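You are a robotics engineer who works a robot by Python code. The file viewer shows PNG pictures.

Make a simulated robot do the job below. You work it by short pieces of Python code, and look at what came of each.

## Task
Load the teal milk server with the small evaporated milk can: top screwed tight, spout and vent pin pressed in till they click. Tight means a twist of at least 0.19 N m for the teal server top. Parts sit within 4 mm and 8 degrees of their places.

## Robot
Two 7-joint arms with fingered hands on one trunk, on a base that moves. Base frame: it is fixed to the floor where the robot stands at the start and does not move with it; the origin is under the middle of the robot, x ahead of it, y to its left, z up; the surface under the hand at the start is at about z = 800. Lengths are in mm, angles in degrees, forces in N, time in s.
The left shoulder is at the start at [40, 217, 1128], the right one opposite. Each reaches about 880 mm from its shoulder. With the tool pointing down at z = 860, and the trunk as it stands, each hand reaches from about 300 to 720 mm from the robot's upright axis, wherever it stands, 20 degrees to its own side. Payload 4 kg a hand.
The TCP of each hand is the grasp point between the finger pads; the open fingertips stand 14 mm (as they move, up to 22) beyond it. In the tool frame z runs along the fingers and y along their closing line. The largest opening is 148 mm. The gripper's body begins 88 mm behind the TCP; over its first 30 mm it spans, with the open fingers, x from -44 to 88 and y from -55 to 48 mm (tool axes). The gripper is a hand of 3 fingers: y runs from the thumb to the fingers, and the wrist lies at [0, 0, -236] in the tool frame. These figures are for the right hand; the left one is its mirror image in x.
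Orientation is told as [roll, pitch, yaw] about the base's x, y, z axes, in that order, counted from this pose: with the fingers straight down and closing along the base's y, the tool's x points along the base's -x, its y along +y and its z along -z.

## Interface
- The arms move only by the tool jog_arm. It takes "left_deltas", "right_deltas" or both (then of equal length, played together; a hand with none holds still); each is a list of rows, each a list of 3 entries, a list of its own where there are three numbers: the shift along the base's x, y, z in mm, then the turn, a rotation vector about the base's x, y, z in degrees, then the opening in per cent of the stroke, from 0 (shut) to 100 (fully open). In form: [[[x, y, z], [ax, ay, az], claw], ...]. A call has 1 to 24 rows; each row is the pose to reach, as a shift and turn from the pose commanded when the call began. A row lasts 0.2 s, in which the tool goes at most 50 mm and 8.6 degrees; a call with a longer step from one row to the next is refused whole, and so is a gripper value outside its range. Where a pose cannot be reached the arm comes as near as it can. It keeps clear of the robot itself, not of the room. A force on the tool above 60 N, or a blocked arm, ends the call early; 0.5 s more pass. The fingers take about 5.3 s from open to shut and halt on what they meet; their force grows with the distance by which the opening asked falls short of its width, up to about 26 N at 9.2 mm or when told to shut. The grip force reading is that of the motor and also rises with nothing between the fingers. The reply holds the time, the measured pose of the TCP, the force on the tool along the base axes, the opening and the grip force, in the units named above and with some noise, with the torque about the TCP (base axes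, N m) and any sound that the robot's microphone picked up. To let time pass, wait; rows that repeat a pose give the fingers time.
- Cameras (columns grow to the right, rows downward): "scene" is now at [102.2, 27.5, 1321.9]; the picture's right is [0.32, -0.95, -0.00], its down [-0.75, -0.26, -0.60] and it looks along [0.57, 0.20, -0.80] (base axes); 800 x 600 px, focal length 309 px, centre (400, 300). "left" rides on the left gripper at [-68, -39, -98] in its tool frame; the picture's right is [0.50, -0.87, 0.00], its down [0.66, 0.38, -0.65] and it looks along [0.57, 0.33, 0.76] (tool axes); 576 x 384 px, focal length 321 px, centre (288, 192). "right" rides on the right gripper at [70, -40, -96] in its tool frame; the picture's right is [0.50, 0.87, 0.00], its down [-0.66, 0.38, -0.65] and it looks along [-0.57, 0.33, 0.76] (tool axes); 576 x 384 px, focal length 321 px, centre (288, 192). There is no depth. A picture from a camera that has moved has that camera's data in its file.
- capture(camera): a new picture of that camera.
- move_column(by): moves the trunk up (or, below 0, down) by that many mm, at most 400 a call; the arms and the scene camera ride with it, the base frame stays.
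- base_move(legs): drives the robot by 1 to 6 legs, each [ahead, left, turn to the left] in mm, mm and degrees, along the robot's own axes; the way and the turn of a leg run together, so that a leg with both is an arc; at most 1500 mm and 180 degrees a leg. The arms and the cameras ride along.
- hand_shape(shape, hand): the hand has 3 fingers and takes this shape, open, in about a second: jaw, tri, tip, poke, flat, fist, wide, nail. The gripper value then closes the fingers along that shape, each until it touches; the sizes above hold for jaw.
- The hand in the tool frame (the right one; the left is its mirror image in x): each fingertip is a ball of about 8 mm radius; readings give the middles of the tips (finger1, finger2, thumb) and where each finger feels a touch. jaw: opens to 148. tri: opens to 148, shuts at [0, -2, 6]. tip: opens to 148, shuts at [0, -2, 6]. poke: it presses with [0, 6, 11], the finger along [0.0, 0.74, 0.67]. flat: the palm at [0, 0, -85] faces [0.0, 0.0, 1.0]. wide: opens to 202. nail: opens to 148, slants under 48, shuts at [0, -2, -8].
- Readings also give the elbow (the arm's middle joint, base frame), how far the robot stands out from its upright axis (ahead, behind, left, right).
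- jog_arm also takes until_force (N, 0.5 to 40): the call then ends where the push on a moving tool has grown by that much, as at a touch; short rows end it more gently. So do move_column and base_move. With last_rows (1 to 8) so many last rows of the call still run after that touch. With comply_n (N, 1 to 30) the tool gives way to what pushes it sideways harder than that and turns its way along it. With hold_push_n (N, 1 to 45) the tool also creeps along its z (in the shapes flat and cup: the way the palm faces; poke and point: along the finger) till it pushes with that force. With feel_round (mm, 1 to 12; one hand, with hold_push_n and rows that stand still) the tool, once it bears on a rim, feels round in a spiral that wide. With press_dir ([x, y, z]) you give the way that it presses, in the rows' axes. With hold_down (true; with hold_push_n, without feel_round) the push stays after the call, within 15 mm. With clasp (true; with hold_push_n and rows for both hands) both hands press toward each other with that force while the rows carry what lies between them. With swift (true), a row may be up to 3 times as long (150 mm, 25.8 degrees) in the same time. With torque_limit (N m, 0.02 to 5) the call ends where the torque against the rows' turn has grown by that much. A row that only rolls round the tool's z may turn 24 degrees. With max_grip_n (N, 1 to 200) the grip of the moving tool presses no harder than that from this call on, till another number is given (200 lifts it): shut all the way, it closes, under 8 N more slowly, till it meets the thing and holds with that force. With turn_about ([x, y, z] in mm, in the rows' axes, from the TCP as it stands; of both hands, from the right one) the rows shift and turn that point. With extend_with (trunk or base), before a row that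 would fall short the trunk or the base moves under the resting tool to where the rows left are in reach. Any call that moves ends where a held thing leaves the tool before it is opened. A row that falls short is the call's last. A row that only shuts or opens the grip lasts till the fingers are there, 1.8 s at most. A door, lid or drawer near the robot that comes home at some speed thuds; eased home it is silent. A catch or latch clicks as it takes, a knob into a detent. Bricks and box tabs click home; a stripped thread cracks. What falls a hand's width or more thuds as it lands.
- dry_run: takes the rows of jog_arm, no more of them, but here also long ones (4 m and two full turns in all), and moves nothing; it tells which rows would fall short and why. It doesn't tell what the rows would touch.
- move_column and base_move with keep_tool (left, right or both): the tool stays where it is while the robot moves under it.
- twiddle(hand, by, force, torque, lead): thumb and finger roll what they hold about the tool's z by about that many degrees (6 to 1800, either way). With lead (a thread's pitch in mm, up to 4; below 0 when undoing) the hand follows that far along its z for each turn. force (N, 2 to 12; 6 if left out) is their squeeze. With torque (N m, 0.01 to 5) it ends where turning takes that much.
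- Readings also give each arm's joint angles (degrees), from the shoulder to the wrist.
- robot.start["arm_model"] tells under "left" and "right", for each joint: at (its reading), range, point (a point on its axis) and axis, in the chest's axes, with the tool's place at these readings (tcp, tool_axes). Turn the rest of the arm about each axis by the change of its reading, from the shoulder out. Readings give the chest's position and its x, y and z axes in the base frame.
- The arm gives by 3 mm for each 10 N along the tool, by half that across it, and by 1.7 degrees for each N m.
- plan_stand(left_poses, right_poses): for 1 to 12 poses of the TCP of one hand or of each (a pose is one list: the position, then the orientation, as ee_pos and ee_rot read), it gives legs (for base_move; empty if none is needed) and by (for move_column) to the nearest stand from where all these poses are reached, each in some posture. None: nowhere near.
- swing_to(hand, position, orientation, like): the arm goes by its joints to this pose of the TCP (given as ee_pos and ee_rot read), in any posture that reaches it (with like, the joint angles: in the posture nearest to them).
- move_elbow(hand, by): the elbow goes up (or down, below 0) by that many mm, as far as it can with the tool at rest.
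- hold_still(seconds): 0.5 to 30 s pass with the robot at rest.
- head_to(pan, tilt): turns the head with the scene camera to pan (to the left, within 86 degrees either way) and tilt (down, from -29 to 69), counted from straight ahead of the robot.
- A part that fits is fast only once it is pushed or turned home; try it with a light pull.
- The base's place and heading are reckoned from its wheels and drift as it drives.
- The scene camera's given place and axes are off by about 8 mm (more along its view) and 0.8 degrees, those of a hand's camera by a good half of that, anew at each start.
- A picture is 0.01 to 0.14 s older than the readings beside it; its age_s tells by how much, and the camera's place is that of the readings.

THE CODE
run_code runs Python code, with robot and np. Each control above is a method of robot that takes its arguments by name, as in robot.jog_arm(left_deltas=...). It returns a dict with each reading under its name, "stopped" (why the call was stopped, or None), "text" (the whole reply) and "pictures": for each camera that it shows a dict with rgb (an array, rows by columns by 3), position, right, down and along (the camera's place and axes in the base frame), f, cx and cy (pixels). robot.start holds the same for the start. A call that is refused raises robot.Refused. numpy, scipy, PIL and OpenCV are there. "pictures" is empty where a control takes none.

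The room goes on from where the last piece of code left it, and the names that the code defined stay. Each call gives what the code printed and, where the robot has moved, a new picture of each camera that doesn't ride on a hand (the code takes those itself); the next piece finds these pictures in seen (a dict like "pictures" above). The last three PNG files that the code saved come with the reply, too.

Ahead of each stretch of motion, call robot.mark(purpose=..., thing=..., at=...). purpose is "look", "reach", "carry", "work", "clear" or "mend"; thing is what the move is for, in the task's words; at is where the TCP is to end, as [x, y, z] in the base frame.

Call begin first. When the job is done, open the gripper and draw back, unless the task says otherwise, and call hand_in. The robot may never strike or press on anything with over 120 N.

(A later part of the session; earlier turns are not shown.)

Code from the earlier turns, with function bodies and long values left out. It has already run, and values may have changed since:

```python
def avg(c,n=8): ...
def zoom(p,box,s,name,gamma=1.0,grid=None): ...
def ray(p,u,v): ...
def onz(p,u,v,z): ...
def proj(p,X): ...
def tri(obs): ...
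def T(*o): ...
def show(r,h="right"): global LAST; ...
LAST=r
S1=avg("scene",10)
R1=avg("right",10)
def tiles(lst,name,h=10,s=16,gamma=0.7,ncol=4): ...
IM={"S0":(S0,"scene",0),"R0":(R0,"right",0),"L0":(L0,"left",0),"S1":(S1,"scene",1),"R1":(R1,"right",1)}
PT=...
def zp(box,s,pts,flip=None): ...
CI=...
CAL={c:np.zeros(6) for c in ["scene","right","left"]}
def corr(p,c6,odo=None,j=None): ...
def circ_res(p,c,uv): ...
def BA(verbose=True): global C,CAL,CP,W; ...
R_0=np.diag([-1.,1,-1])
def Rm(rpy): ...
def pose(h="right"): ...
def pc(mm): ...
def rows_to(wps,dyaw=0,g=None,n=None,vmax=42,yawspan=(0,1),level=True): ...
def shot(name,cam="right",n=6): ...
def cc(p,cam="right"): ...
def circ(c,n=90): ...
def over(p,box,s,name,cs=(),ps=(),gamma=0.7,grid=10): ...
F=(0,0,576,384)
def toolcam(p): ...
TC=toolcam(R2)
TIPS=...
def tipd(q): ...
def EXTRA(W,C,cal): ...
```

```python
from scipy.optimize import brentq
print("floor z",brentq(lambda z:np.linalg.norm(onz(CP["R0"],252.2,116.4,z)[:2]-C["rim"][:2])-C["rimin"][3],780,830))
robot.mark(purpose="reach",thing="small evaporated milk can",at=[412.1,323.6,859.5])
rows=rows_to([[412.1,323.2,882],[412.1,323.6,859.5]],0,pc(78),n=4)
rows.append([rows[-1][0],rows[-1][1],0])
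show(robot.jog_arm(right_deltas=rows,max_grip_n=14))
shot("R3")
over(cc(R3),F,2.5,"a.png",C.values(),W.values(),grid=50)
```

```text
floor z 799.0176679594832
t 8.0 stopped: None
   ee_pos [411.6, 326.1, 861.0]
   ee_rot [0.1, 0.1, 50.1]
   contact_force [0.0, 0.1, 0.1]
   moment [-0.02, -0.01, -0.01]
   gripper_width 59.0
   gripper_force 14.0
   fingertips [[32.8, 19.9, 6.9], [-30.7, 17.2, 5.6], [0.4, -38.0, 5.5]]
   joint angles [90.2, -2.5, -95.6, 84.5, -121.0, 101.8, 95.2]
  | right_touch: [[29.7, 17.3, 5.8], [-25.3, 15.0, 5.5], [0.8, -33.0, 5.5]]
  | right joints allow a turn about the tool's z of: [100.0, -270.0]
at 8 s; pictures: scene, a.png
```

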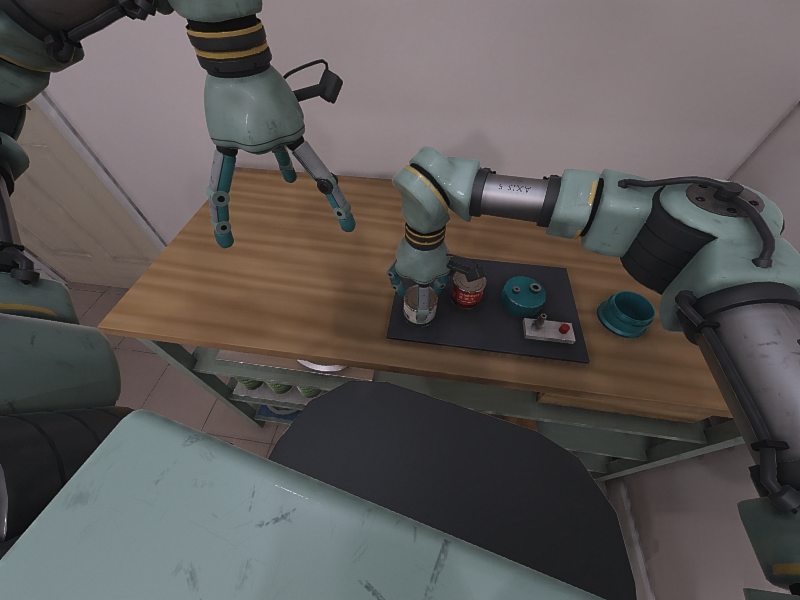

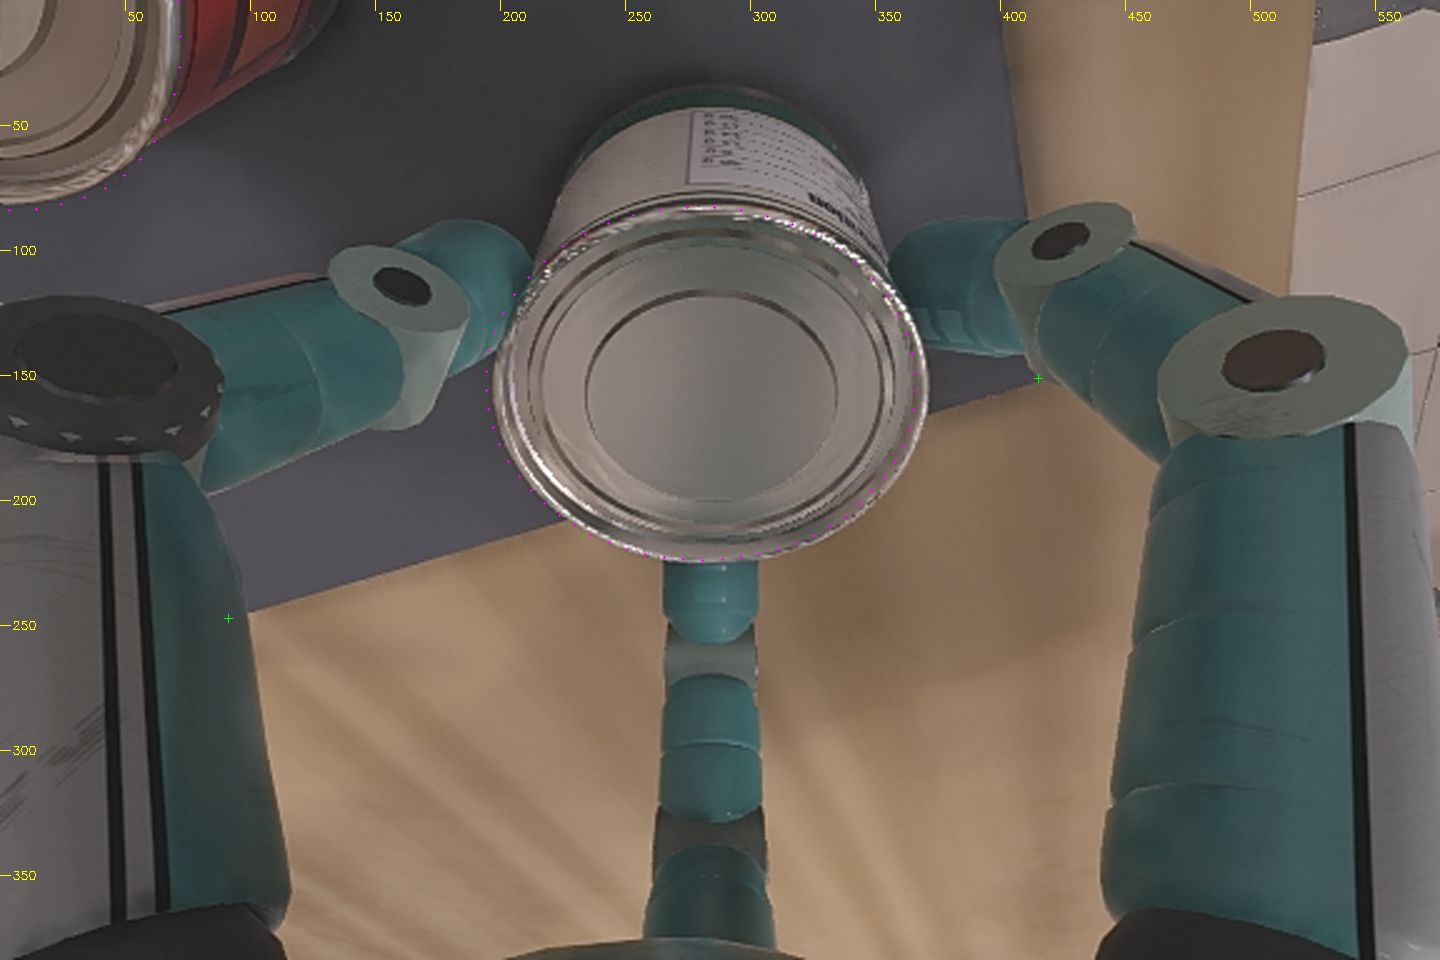

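```python
CMD=np.array([411.9,326.8,860.2])
rows=rows_to([[412,325,905],[422,295,948],[520,-8,950],[539,-66,936],[540.8,-71.4,914]],110,0,n=17,yawspan=(0.08,0.95))
print(np.round([r[1][2] for r in rows],1))
print(len(rows),robot.dry_run(right_deltas=rows)["text"])
if np.abs(np.diff([r[1][2] for r in rows])).max()>8.5:
    rows=rows_to([[412,325,905],[422,295,948],[520,-8,950],[539,-66,936],[540.8,-71.4,914]],110,0,n=19,yawspan=(0.08,0.95))
robot.mark(purpose="carry",thing="small evaporated milk can",at=[540.8,-71.4,914])
show(robot.jog_arm(right_deltas=rows))
shot("R4");shot("S4","scene")
over(cc(R4),F,2.5,"a.png",[C["rim"],C["foot"]],W.values(),grid=50)
over(cc(S4,"scene"),(580,240,700,345),9,"b.png",[C["rim"],C["foot"]])
```

```text
[  0.    0.2   6.8  14.2  22.2  30.7  39.5  48.6  57.7  66.7  75.5  84.
  92.   99.4 106.  110.  110. ]
17 every row is in reach
right fingertips at the last pose, as now bent (base frame): [[565.0, -104.0, 908.0], [507.0, -79.0, 908.0], [554.0, -38.0, 908.0]]
t 12.8 stopped: None
   ee_pos [542.7, -73.2, 912.5]
   ee_rot [0.3, 0.1, 159.9]
   contact_force [-0.4, -0.3, -2.3]
   moment [-0.02, 0.04, -0.01]
   gripper_width 59.0
   gripper_force 13.8
   fingertips [[33.8, 20.0, 5.6], [-28.9, 17.3, 5.7], [0.4, -38.0, 5.5]]
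   joint angles [105.0, 38.7, -113.3, 77.0, -104.5, 95.2, -64.0]
  | right_touch: [[29.7, 16.2, 5.9], [-24.9, 15.2, 6.6], [0.8, -32.9, 5.7]]
  | right joints allow a turn about the tool's z of: [260.0, -100.0]
at 13 s; pictures: scene, a.png, b.png
```

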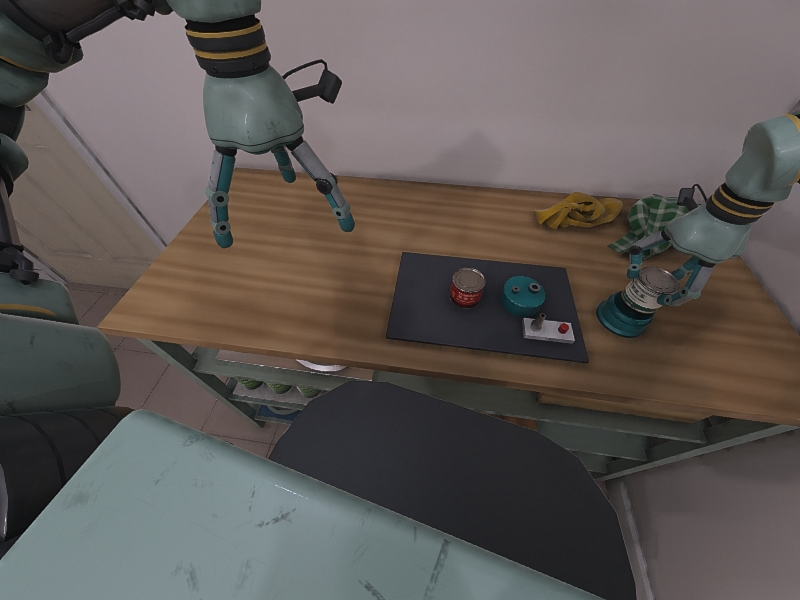

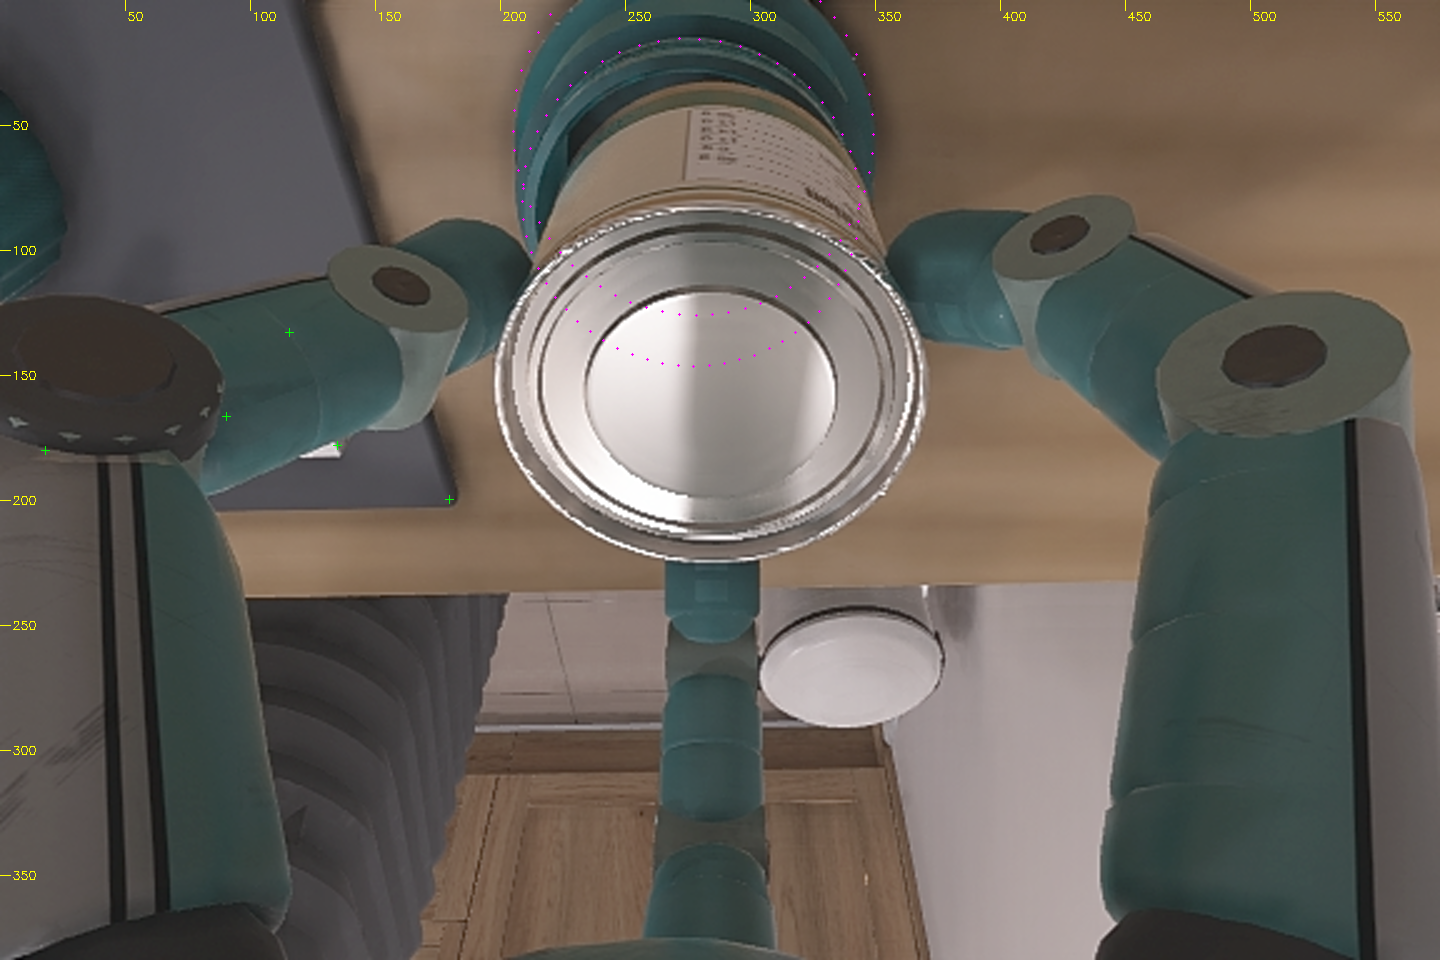

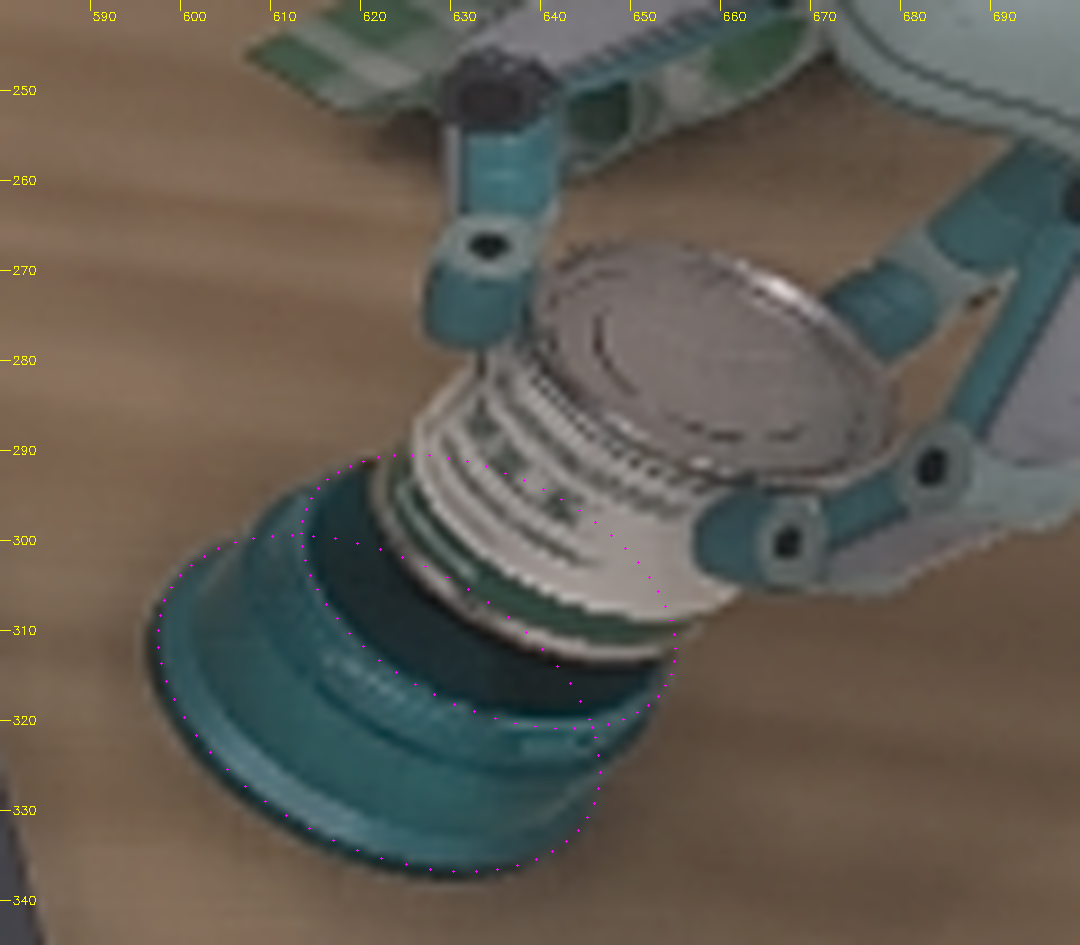

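```python
CMD=CMD+np.array(rows[-1][0]); print(CMD)
zoom(R4,(195,0,365,115),8,"a.png",0.6,10)
tiles([(R4,182,201),(R4,136,182),(S4,566,268),(S4,589,361),(S4,386,337),(S4,402,252),(S4,535,287),(S4,543,316)],"b.png")
```

```text
[541.1 -70.7 913.2]
at 13 s; pictures: a.png, b.png
```

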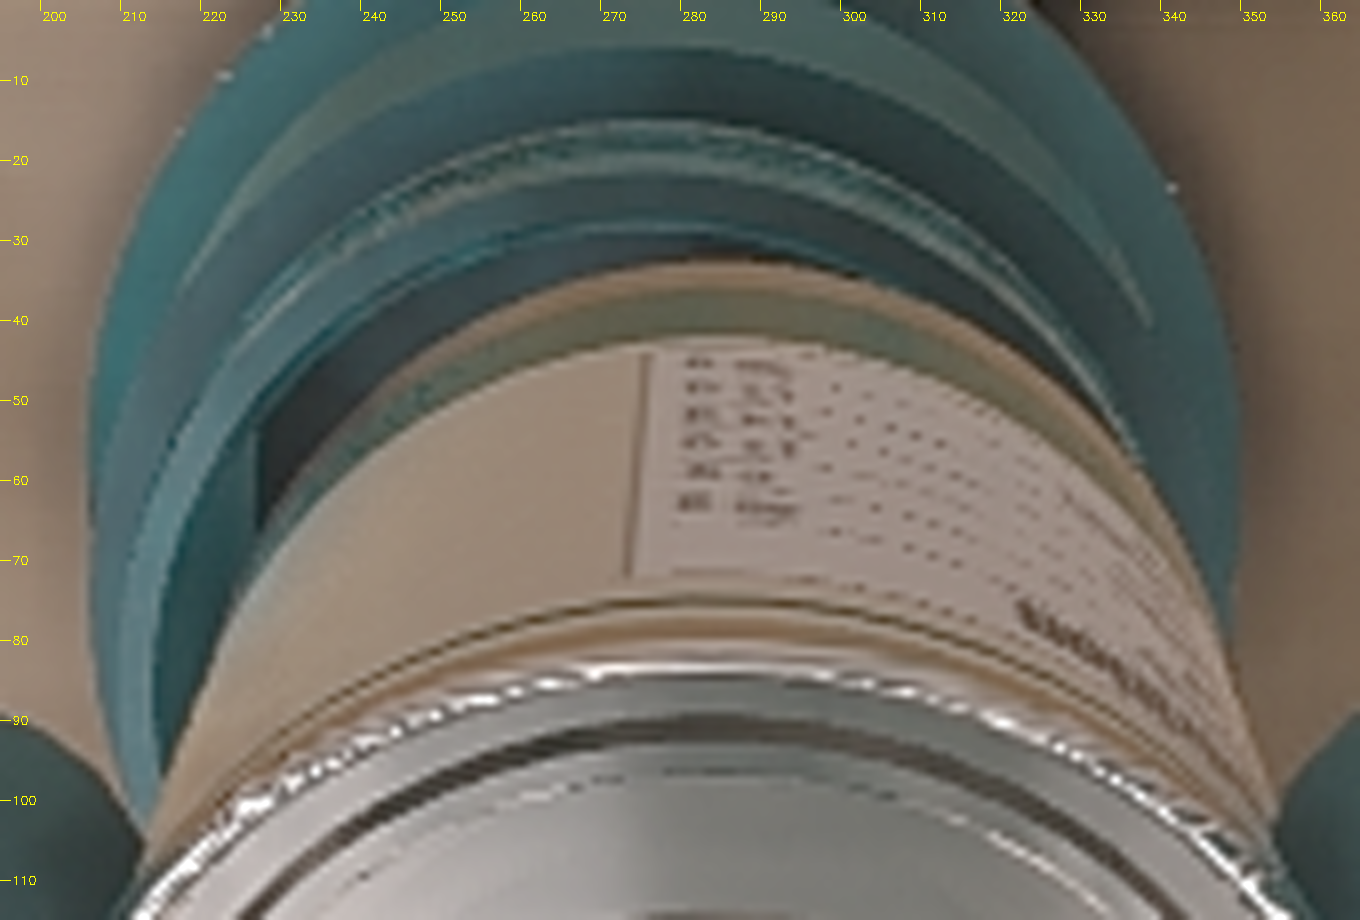

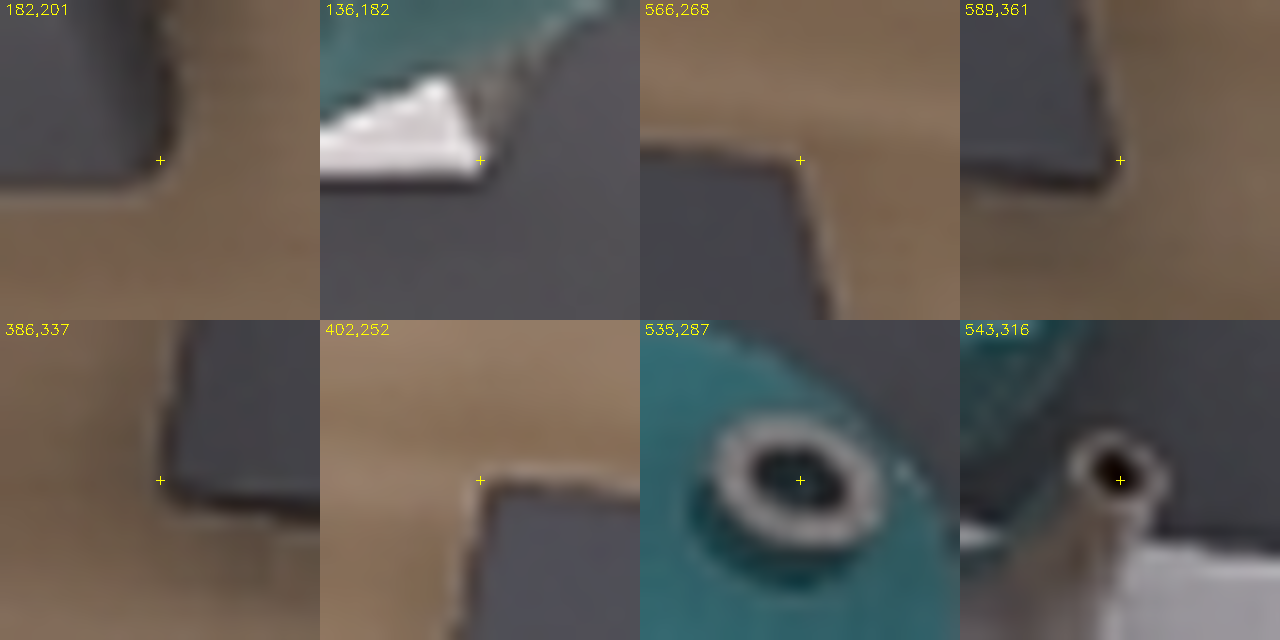

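```python
IM["R4"]=(R4,"right",1);IM["S4"]=(S4,"scene",1)
B=(195,0,365,115);B2=(580,240,700,345)
CI["rimin"]["obs"]["R4"]=zp(B,8,[(153,690),(175,545),(255,415),(400,298),(530,248),(660,232),(790,245)])
CI["rim"]["obs"]["R4"]=zp(B,8,[(120,680),(145,510),(240,360),(400,238),(530,188),(660,172),(800,192),(950,262)])
CI["foot"]["obs"]["R4"]=zp(B,8,[(87,450),(105,280),(175,140),(270,25),(1050,25),(1170,190),(1225,330),(1243,480)])
CI["rimin"]["obs"]["S4"]=zp(B2,9,[(308,535),(345,610),(440,682),(570,718),(640,703),(340,475)])
CI["foot"]["obs"]["S4"]=zp(B2,9,[(150,640),(195,745),(310,835),(450,875),(550,848),(190,562)])
PT["mFR"]["R4"]=(182,202.6);PT["hFR"]["R4"]=(136.6,183.1)
for k,uv in {"mBR":(565.7,268.2),"mFR":(588.8,361.2),"mFL":(385.9,337),"mBL":(402.3,252),"big":(534.9,287),"spout":(542.9,315.6)}.items(): PT[k]["S4"]=uv
CI["h_top"]=dict(x0=[543,-74,912,32.7],obs={"R4":zp(F,2.5,[(495,385),(560,255),(712,206),(865,255),(929,385),(865,510),(712,563),(560,510)]),
  "S4":zp(B2,9,[(530,320),(570,255),(660,238),(790,282),(893,400),(860,470),(780,490),(620,432)])})
CI["h_bot"]=dict(x0=[543,-74,856,32.7],obs={"R4":zp(B,8,[(270,510),(400,370),(560,283),(720,259),(880,287),(1030,372),(1140,485)]),
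  "S4":zp(B2,9,[(370,495),(410,570),(500,632),(610,662),(660,658)])})
def EXTRA(W,C,cal):
    return [(tipd(corr(TC,cal["right"]))-9.0)/0.6,[(C["h_top"][3]-C["milk"][3])/.1,(C["h_bot"][3]-C["milk"][3])/.3]]
BA()
print("offset",C["rimin"][:2]-C["h_bot"][:2],C["rimin"][:2]-C["h_top"][:2])
over(CP["R4"],(195,0,380,230),4,"a.png",[C[k] for k in ["rimin","rim","foot","h_top","h_bot"]])
over(CP["S4"],B2,9,"b.png",[C[k] for k in ["rimin","foot","h_top","h_bot"]])
```

```text
rms 0.692035788208523 {'scene': array([ 0.63, -0.39, -5.77,  0.06,  0.23,  0.26]), 'right': array([ 2.28,  8.04,  1.36, -0.13, -0.09,  0.49]), 'left': array([-0.04,  1.13,  0.2 , -0.46,  0.17, -0.05])} sd right [0.36 0.48 0.54 0.11 0.1  0.1 ] odo [ 0.89 -2.22  0.06]
big [520.32 113.81 849.05] [0.63 0.45 1.13] 0.2
small [503.89 149.3  848.93] [0.62 0.51 1.17] 0.2
spout [446.09  97.72 858.02] [0.48 0.42 1.03] 0.2
pin [455.96  48.5  830.27] [0.53 0.44 1.14] 0.2
hBR [478.59  32.26 818.36] [0.53 0.46 0.96] 0.4
hFR [439.14  24.75 818.43] [0.52 0.47 0.95] 0.3
hFL [422.85 113.98 818.27] [0.48 0.48 0.96] 0.5
hBL [461.82 121.46 818.36] [0.49 0.47 0.96] 0.2
mBR [643.7   38.88 805.56] [0.8  0.58 0.98] 0.3
mFR [410.25  -4.77 805.45] [0.57 0.52 0.96] 0.6
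mFL [341.26 367.38 805.41] [0.62 0.83 0.96] 0.4
mBL [575.18 410.99 805.44] [0.92 0.87 0.98] 0.3
milk [411.83 322.46 862.53  32.43] [0.46 0.64 0.96 0.15] 1.5
tom [485.89 243.03 862.1   32.72] [0.55 0.49 1.04 0.15] 0.6
rim [539.   -71.82 844.18  36.77] [0.49 0.49 0.92 0.15] 0.7
rimin [538.78 -71.8  844.41  34.13] [0.49 0.49 0.92 0.15] 1.1
foot [538.99 -71.78 802.31  46.25] [0.5  0.5  1.04 0.17] 0.8
cap [512.33 130.23 839.03  41.2 ] [0.5  0.41 1.02 0.18] 0.8
capbot [512.3  130.27 806.08  40.83] [0.51 0.43 1.1  0.35] 0.9
h_top [543.41 -75.17 914.49  32.4 ] [0.57 0.48 0.82 0.16] 0.9
h_bot [542.95 -75.1  858.2   32.28] [0.56 0.51 1.09 0.26] 0.5
offset [-4.17  3.29] [-4.63  3.37]
at 13 s; pictures: a.png, b.png
```

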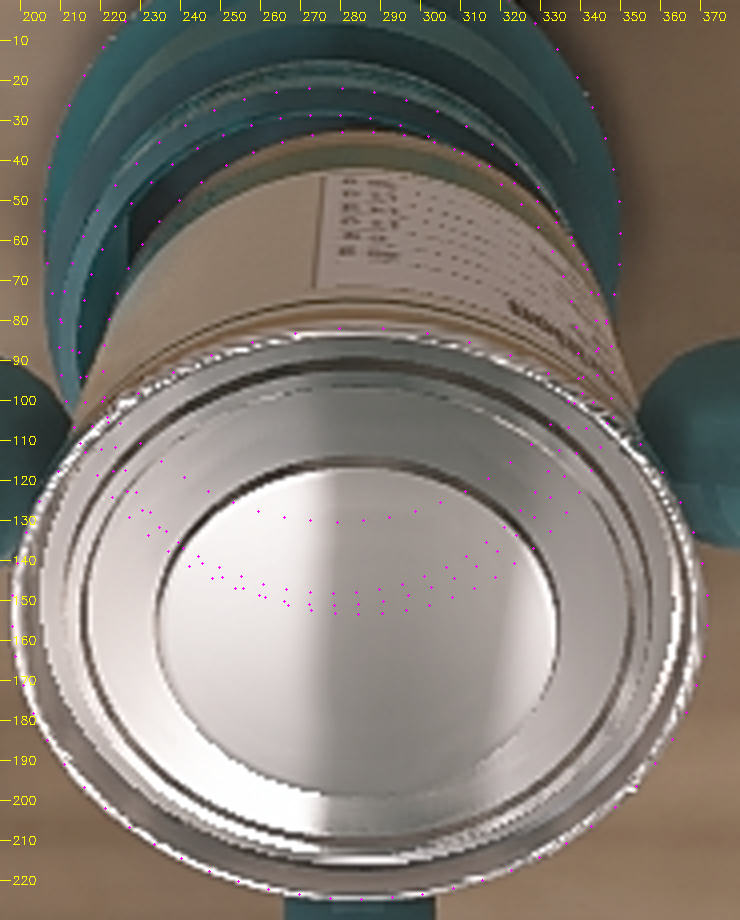

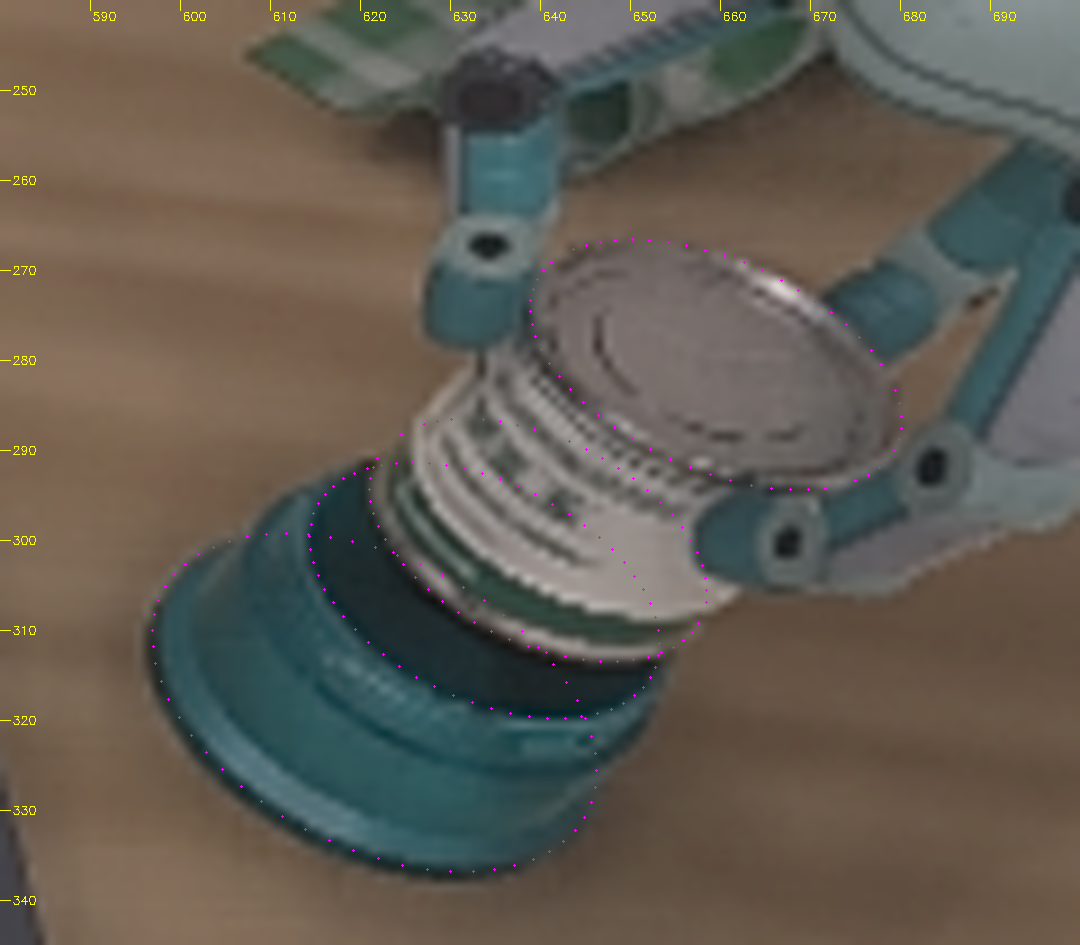

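```python
import re,ast
def dry_tcp(d=(0,0,0)):
    # where the planner would put the TCP for a small shift (averaged over sub-mm offsets), no motion
    t,r=pose();A=Rm(r).as_matrix()@R_0; off=A@np.mean(LAST["right_fingertips"],0); o=[]
    for e in [-.375,-.125,.125,.375]:
        tx=robot.dry_run(right_deltas=[[[float(x+e) for x in d],[0,0,0],0]])["text"]
        o.append(np.mean(ast.literal_eval(re.search(r"\[\[.*\]\]",tx).group(0)),0)-off)
    return np.mean(o,0)
print(dry_tcp(),pose()[0],CMD)
tgt=np.array([538.4,-69.9,903])
d=tgt-dry_tcp(); print(d)
robot.mark(purpose="carry",thing="small evaporated milk can",at=[538.4,-69.9,861])
show(robot.jog_arm(right_deltas=[[[d[0]*.7,d[1]*.7,d[2]*.5],[0,0,0],0],[list(d),[0,0,0],0]]))
print(dry_tcp())
shot("R5");shot("S5","scene")
sh=np.r_[pose()[0]-R4["tcp"][0],0]
over(cc(R5),B,6,"a.png",[C["rimin"],C["rim"],C["foot"],C["h_bot"]+sh],gamma=.6)
over(cc(S5,"scene"),B2,9,"b.png",[C["rimin"],C["foot"],C["h_bot"]+sh])
```

```text
[540.93 -73.   914.18] [542.7 -73.2 912.5] [541.1 -70.7 913.2]
[ -2.53   3.1  -11.18]
t 13.6 stopped: None
   ee_pos [538.0, -70.5, 901.9]
   ee_rot [0.3, 0.0, 159.9]
   contact_force [-0.3, 0.6, -1.6]
   moment [0.02, 0.0, -0.01]
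   gripper_width 59.1
   gripper_force 14.5
   fingertips [[33.8, 20.0, 5.6], [-29.9, 16.7, 4.0], [0.4, -38.0, 5.5]]
   joint angles [104.0, 39.0, -113.1, 78.4, -104.9, 94.0, -62.2]
  | right_touch: [[30.2, 16.1, 5.7], [-24.6, 13.8, 4.8], [1.2, -33.0, 6.2]]
  | right joints allow a turn about the tool's z of: [260.0, -110.0]
[538.35 -70.14 902.37]
at 14 s; pictures: scene, a.png, b.png
```

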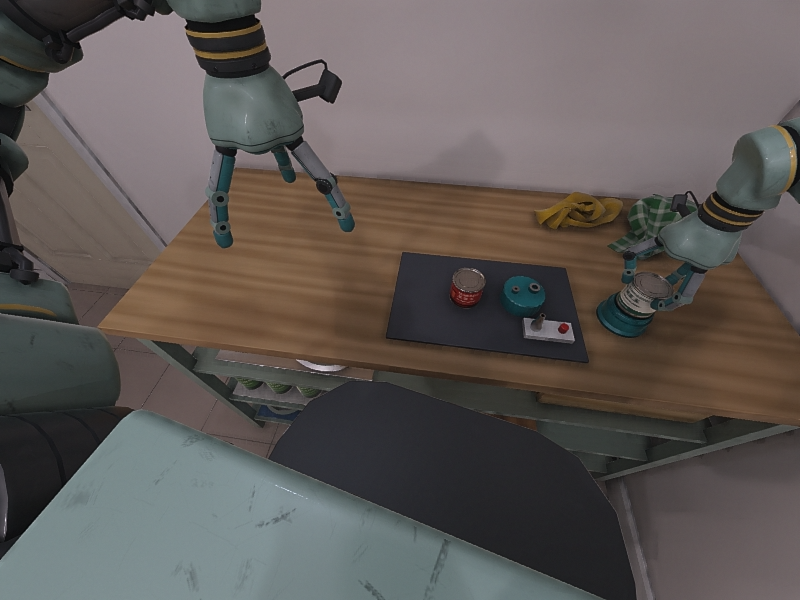

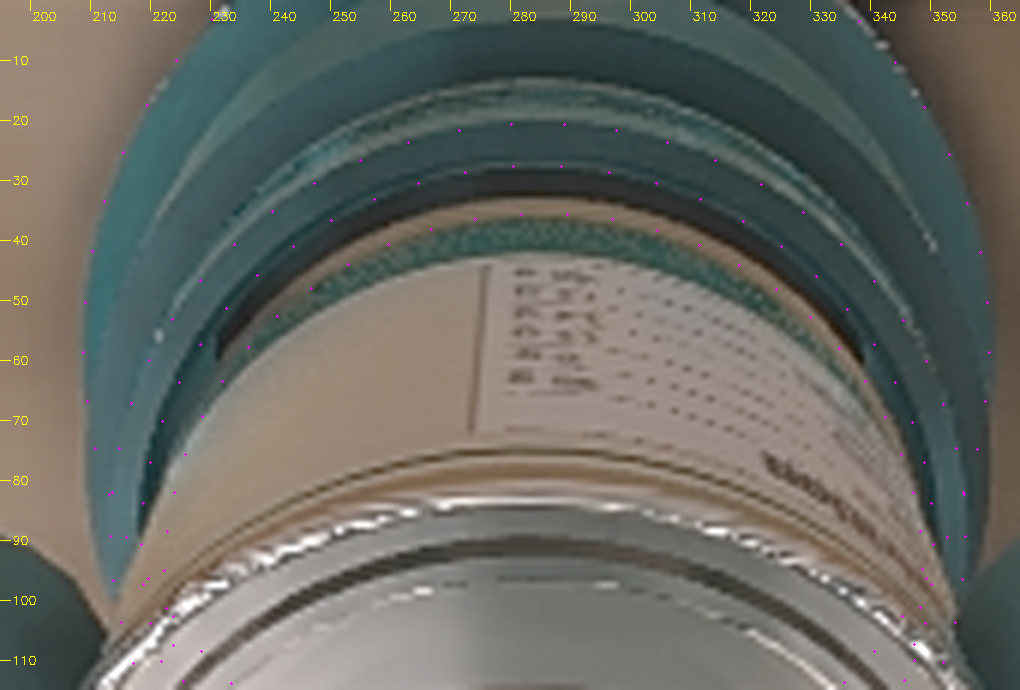

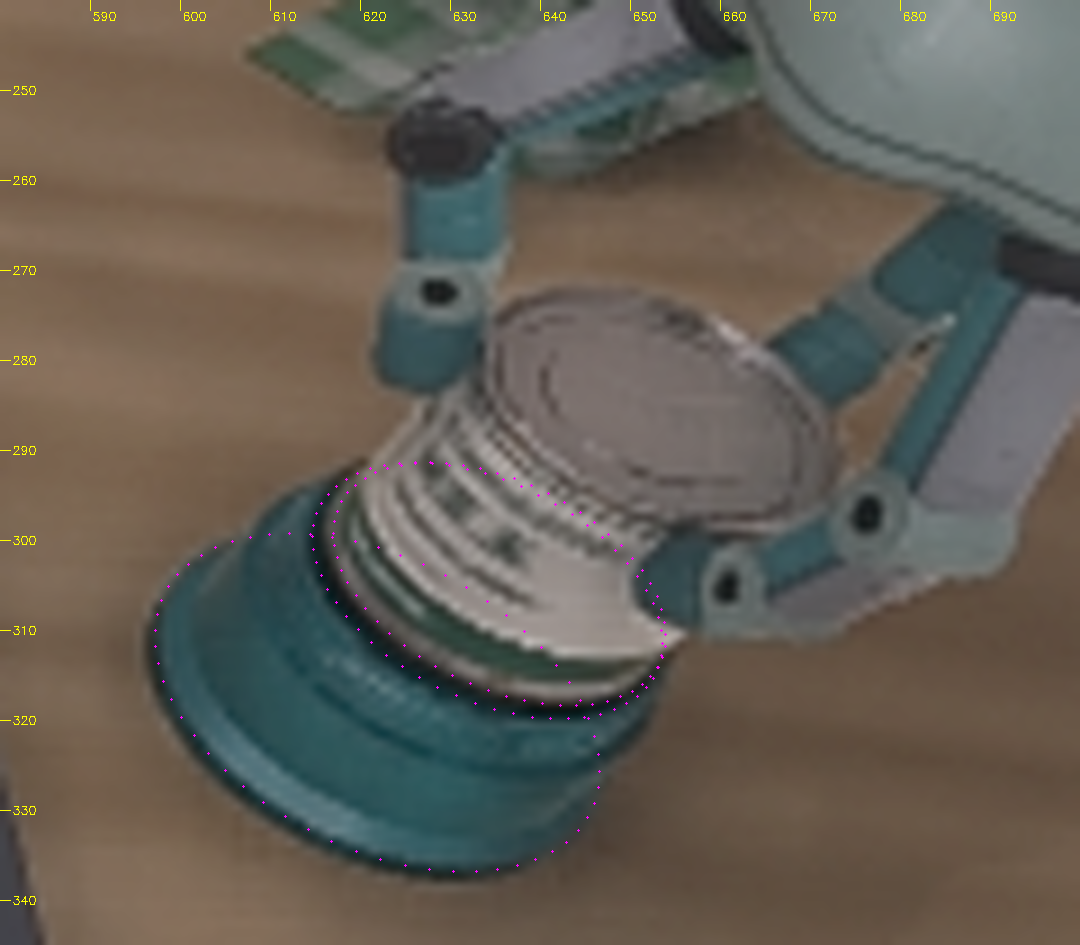

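```python
Z=[0,0,0]
show(robot.jog_arm(right_deltas=[[[0,0.1,-z],Z,0] for z in [5,10,15,20,25,30,35,38.5,41,43,45,47]],until_force=4))
shot("R6");shot("S6","scene")
over(cc(R6),(130,0,440,260),4,"a.png",[C["rimin"],C["rim"],C["foot"]],gamma=.6)
over(cc(S6,"scene"),B2,9,"b.png",[C["rimin"],C["foot"]])
```

```text
t 16.8 stopped: stopped in row 12 (right hand): the force on the tool changed by as much as was asked; the commanded pose now lies on the row's line, as far along as the tool got
   ee_pos [538.4, -70.1, 859.2]
   ee_rot [0.3, -0.1, 159.9]
   contact_force [0.7, -0.3, -0.3]
   moment [0.02, 0.06, 0.0]
   gripper_width 58.9
   gripper_force 14.6
   fingertips [[33.4, 19.1, 6.4], [-30.1, 15.7, 4.9], [0.4, -38.0, 5.5]]
   joint angles [99.1, 38.8, -112.7, 77.8, -105.9, 89.6, -60.0]
  | right_touch: [[28.7, 16.8, 5.7], [-25.7, 14.7, 5.7], [1.4, -34.8, 5.5]]
  | right joints allow a turn about the tool's z of: [240.0, -110.0]
  | stopped in row 12 (right hand): the force on the tool changed by as much as was asked; the commanded pose now lies on the row's line, as far along as the tool got
at 17 s; pictures: scene, a.png, b.png
```

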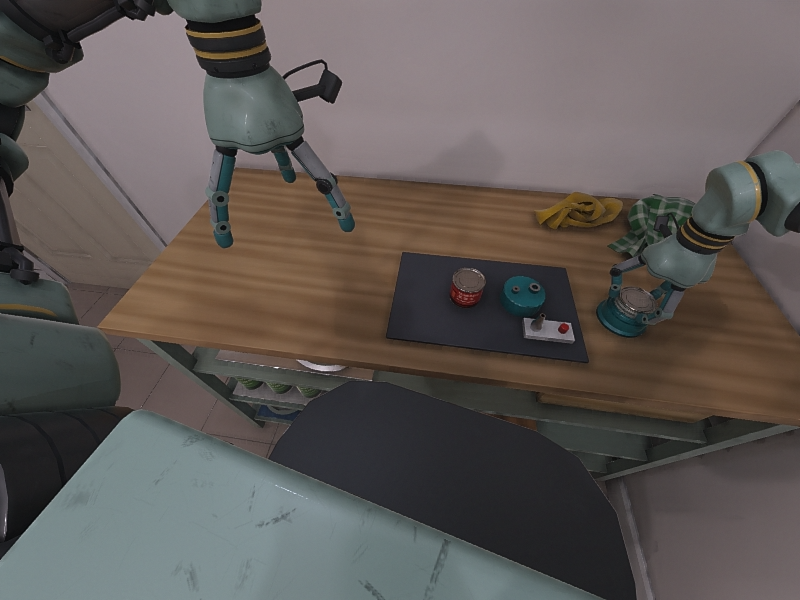

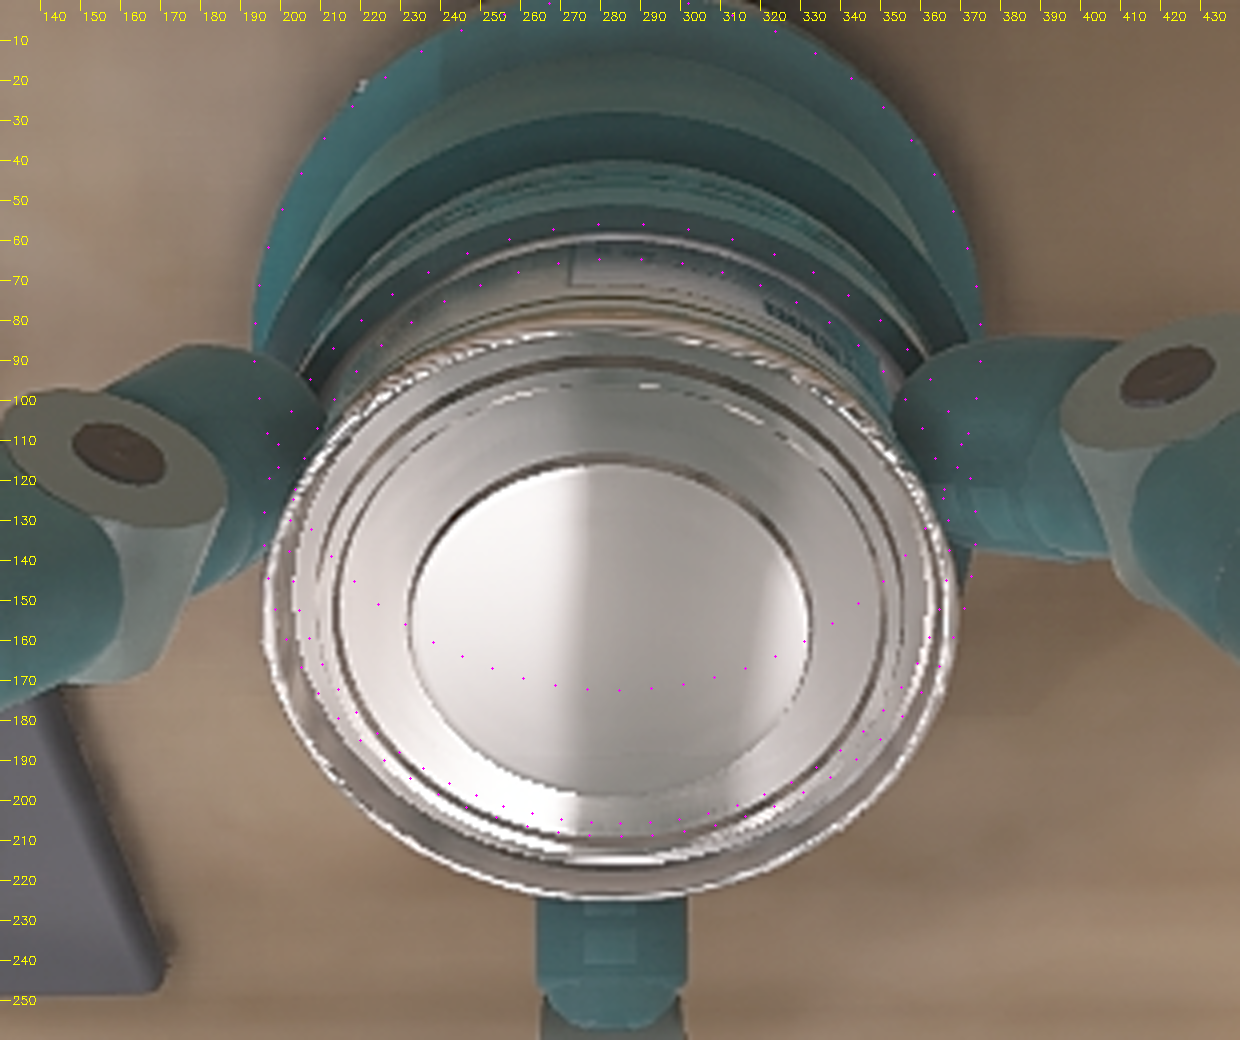

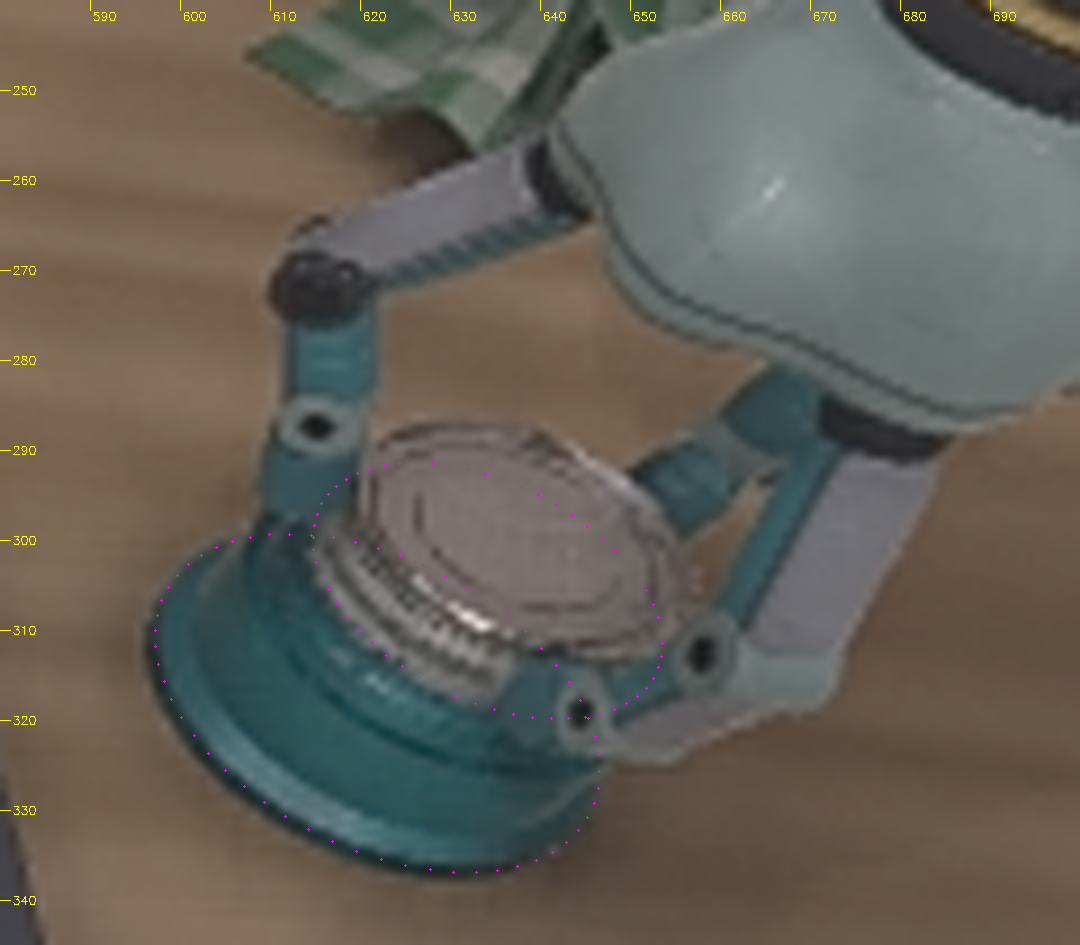

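```python
robot.mark(purpose="clear",thing="small evaporated milk can",at=[538.4,-70.1,860])
r=robot.jog_arm(right_deltas=[[[0,0,0],Z,pc(78)]]); LAST=r; print(r["right_gripper_width"],r["stopped"])
assert r["right_gripper_width"]>72
robot.mark(purpose="reach",thing="teal server top",at=[512.3,130.3,866])
rows=rows_to([[538,-69,886],[534,-40,908],[515,110,902],[512.3,129.5,884],[512.3,130.3,866]],80,pc(104),n=14,yawspan=(0.1,0.95))
show(robot.jog_arm(right_deltas=rows))
shot("R7");shot("S7","scene")
over(cc(R7),F,2.5,"a.png",[C[k] for k in ["cap","capbot","tom","rim","foot"]],W.values(),grid=50)
over(cc(S7,"scene"),B2,9,"b.png",[C["rimin"],C["foot"]])
```

```text
77.5 None
t 22.0 stopped: None
   ee_pos [513.6, 128.7, 866.6]
   ee_rot [-0.3, 0.1, -120.1]
   contact_force [0.1, -0.1, -0.1]
   moment [0.0, -0.01, 0.04]
   gripper_width 102.4
   gripper_force 0.0
   fingertips [[50.5, 29.9, 6.4], [-51.6, 30.6, 5.4], [0.5, -59.5, 6.1]]
   joint angles [100.2, 19.0, -111.9, 82.6, -102.7, 86.8, -115.3]
  | right joints allow a turn about the tool's z of: [310.0, -50.0]
at 22 s; pictures: scene, a.png, b.png
```

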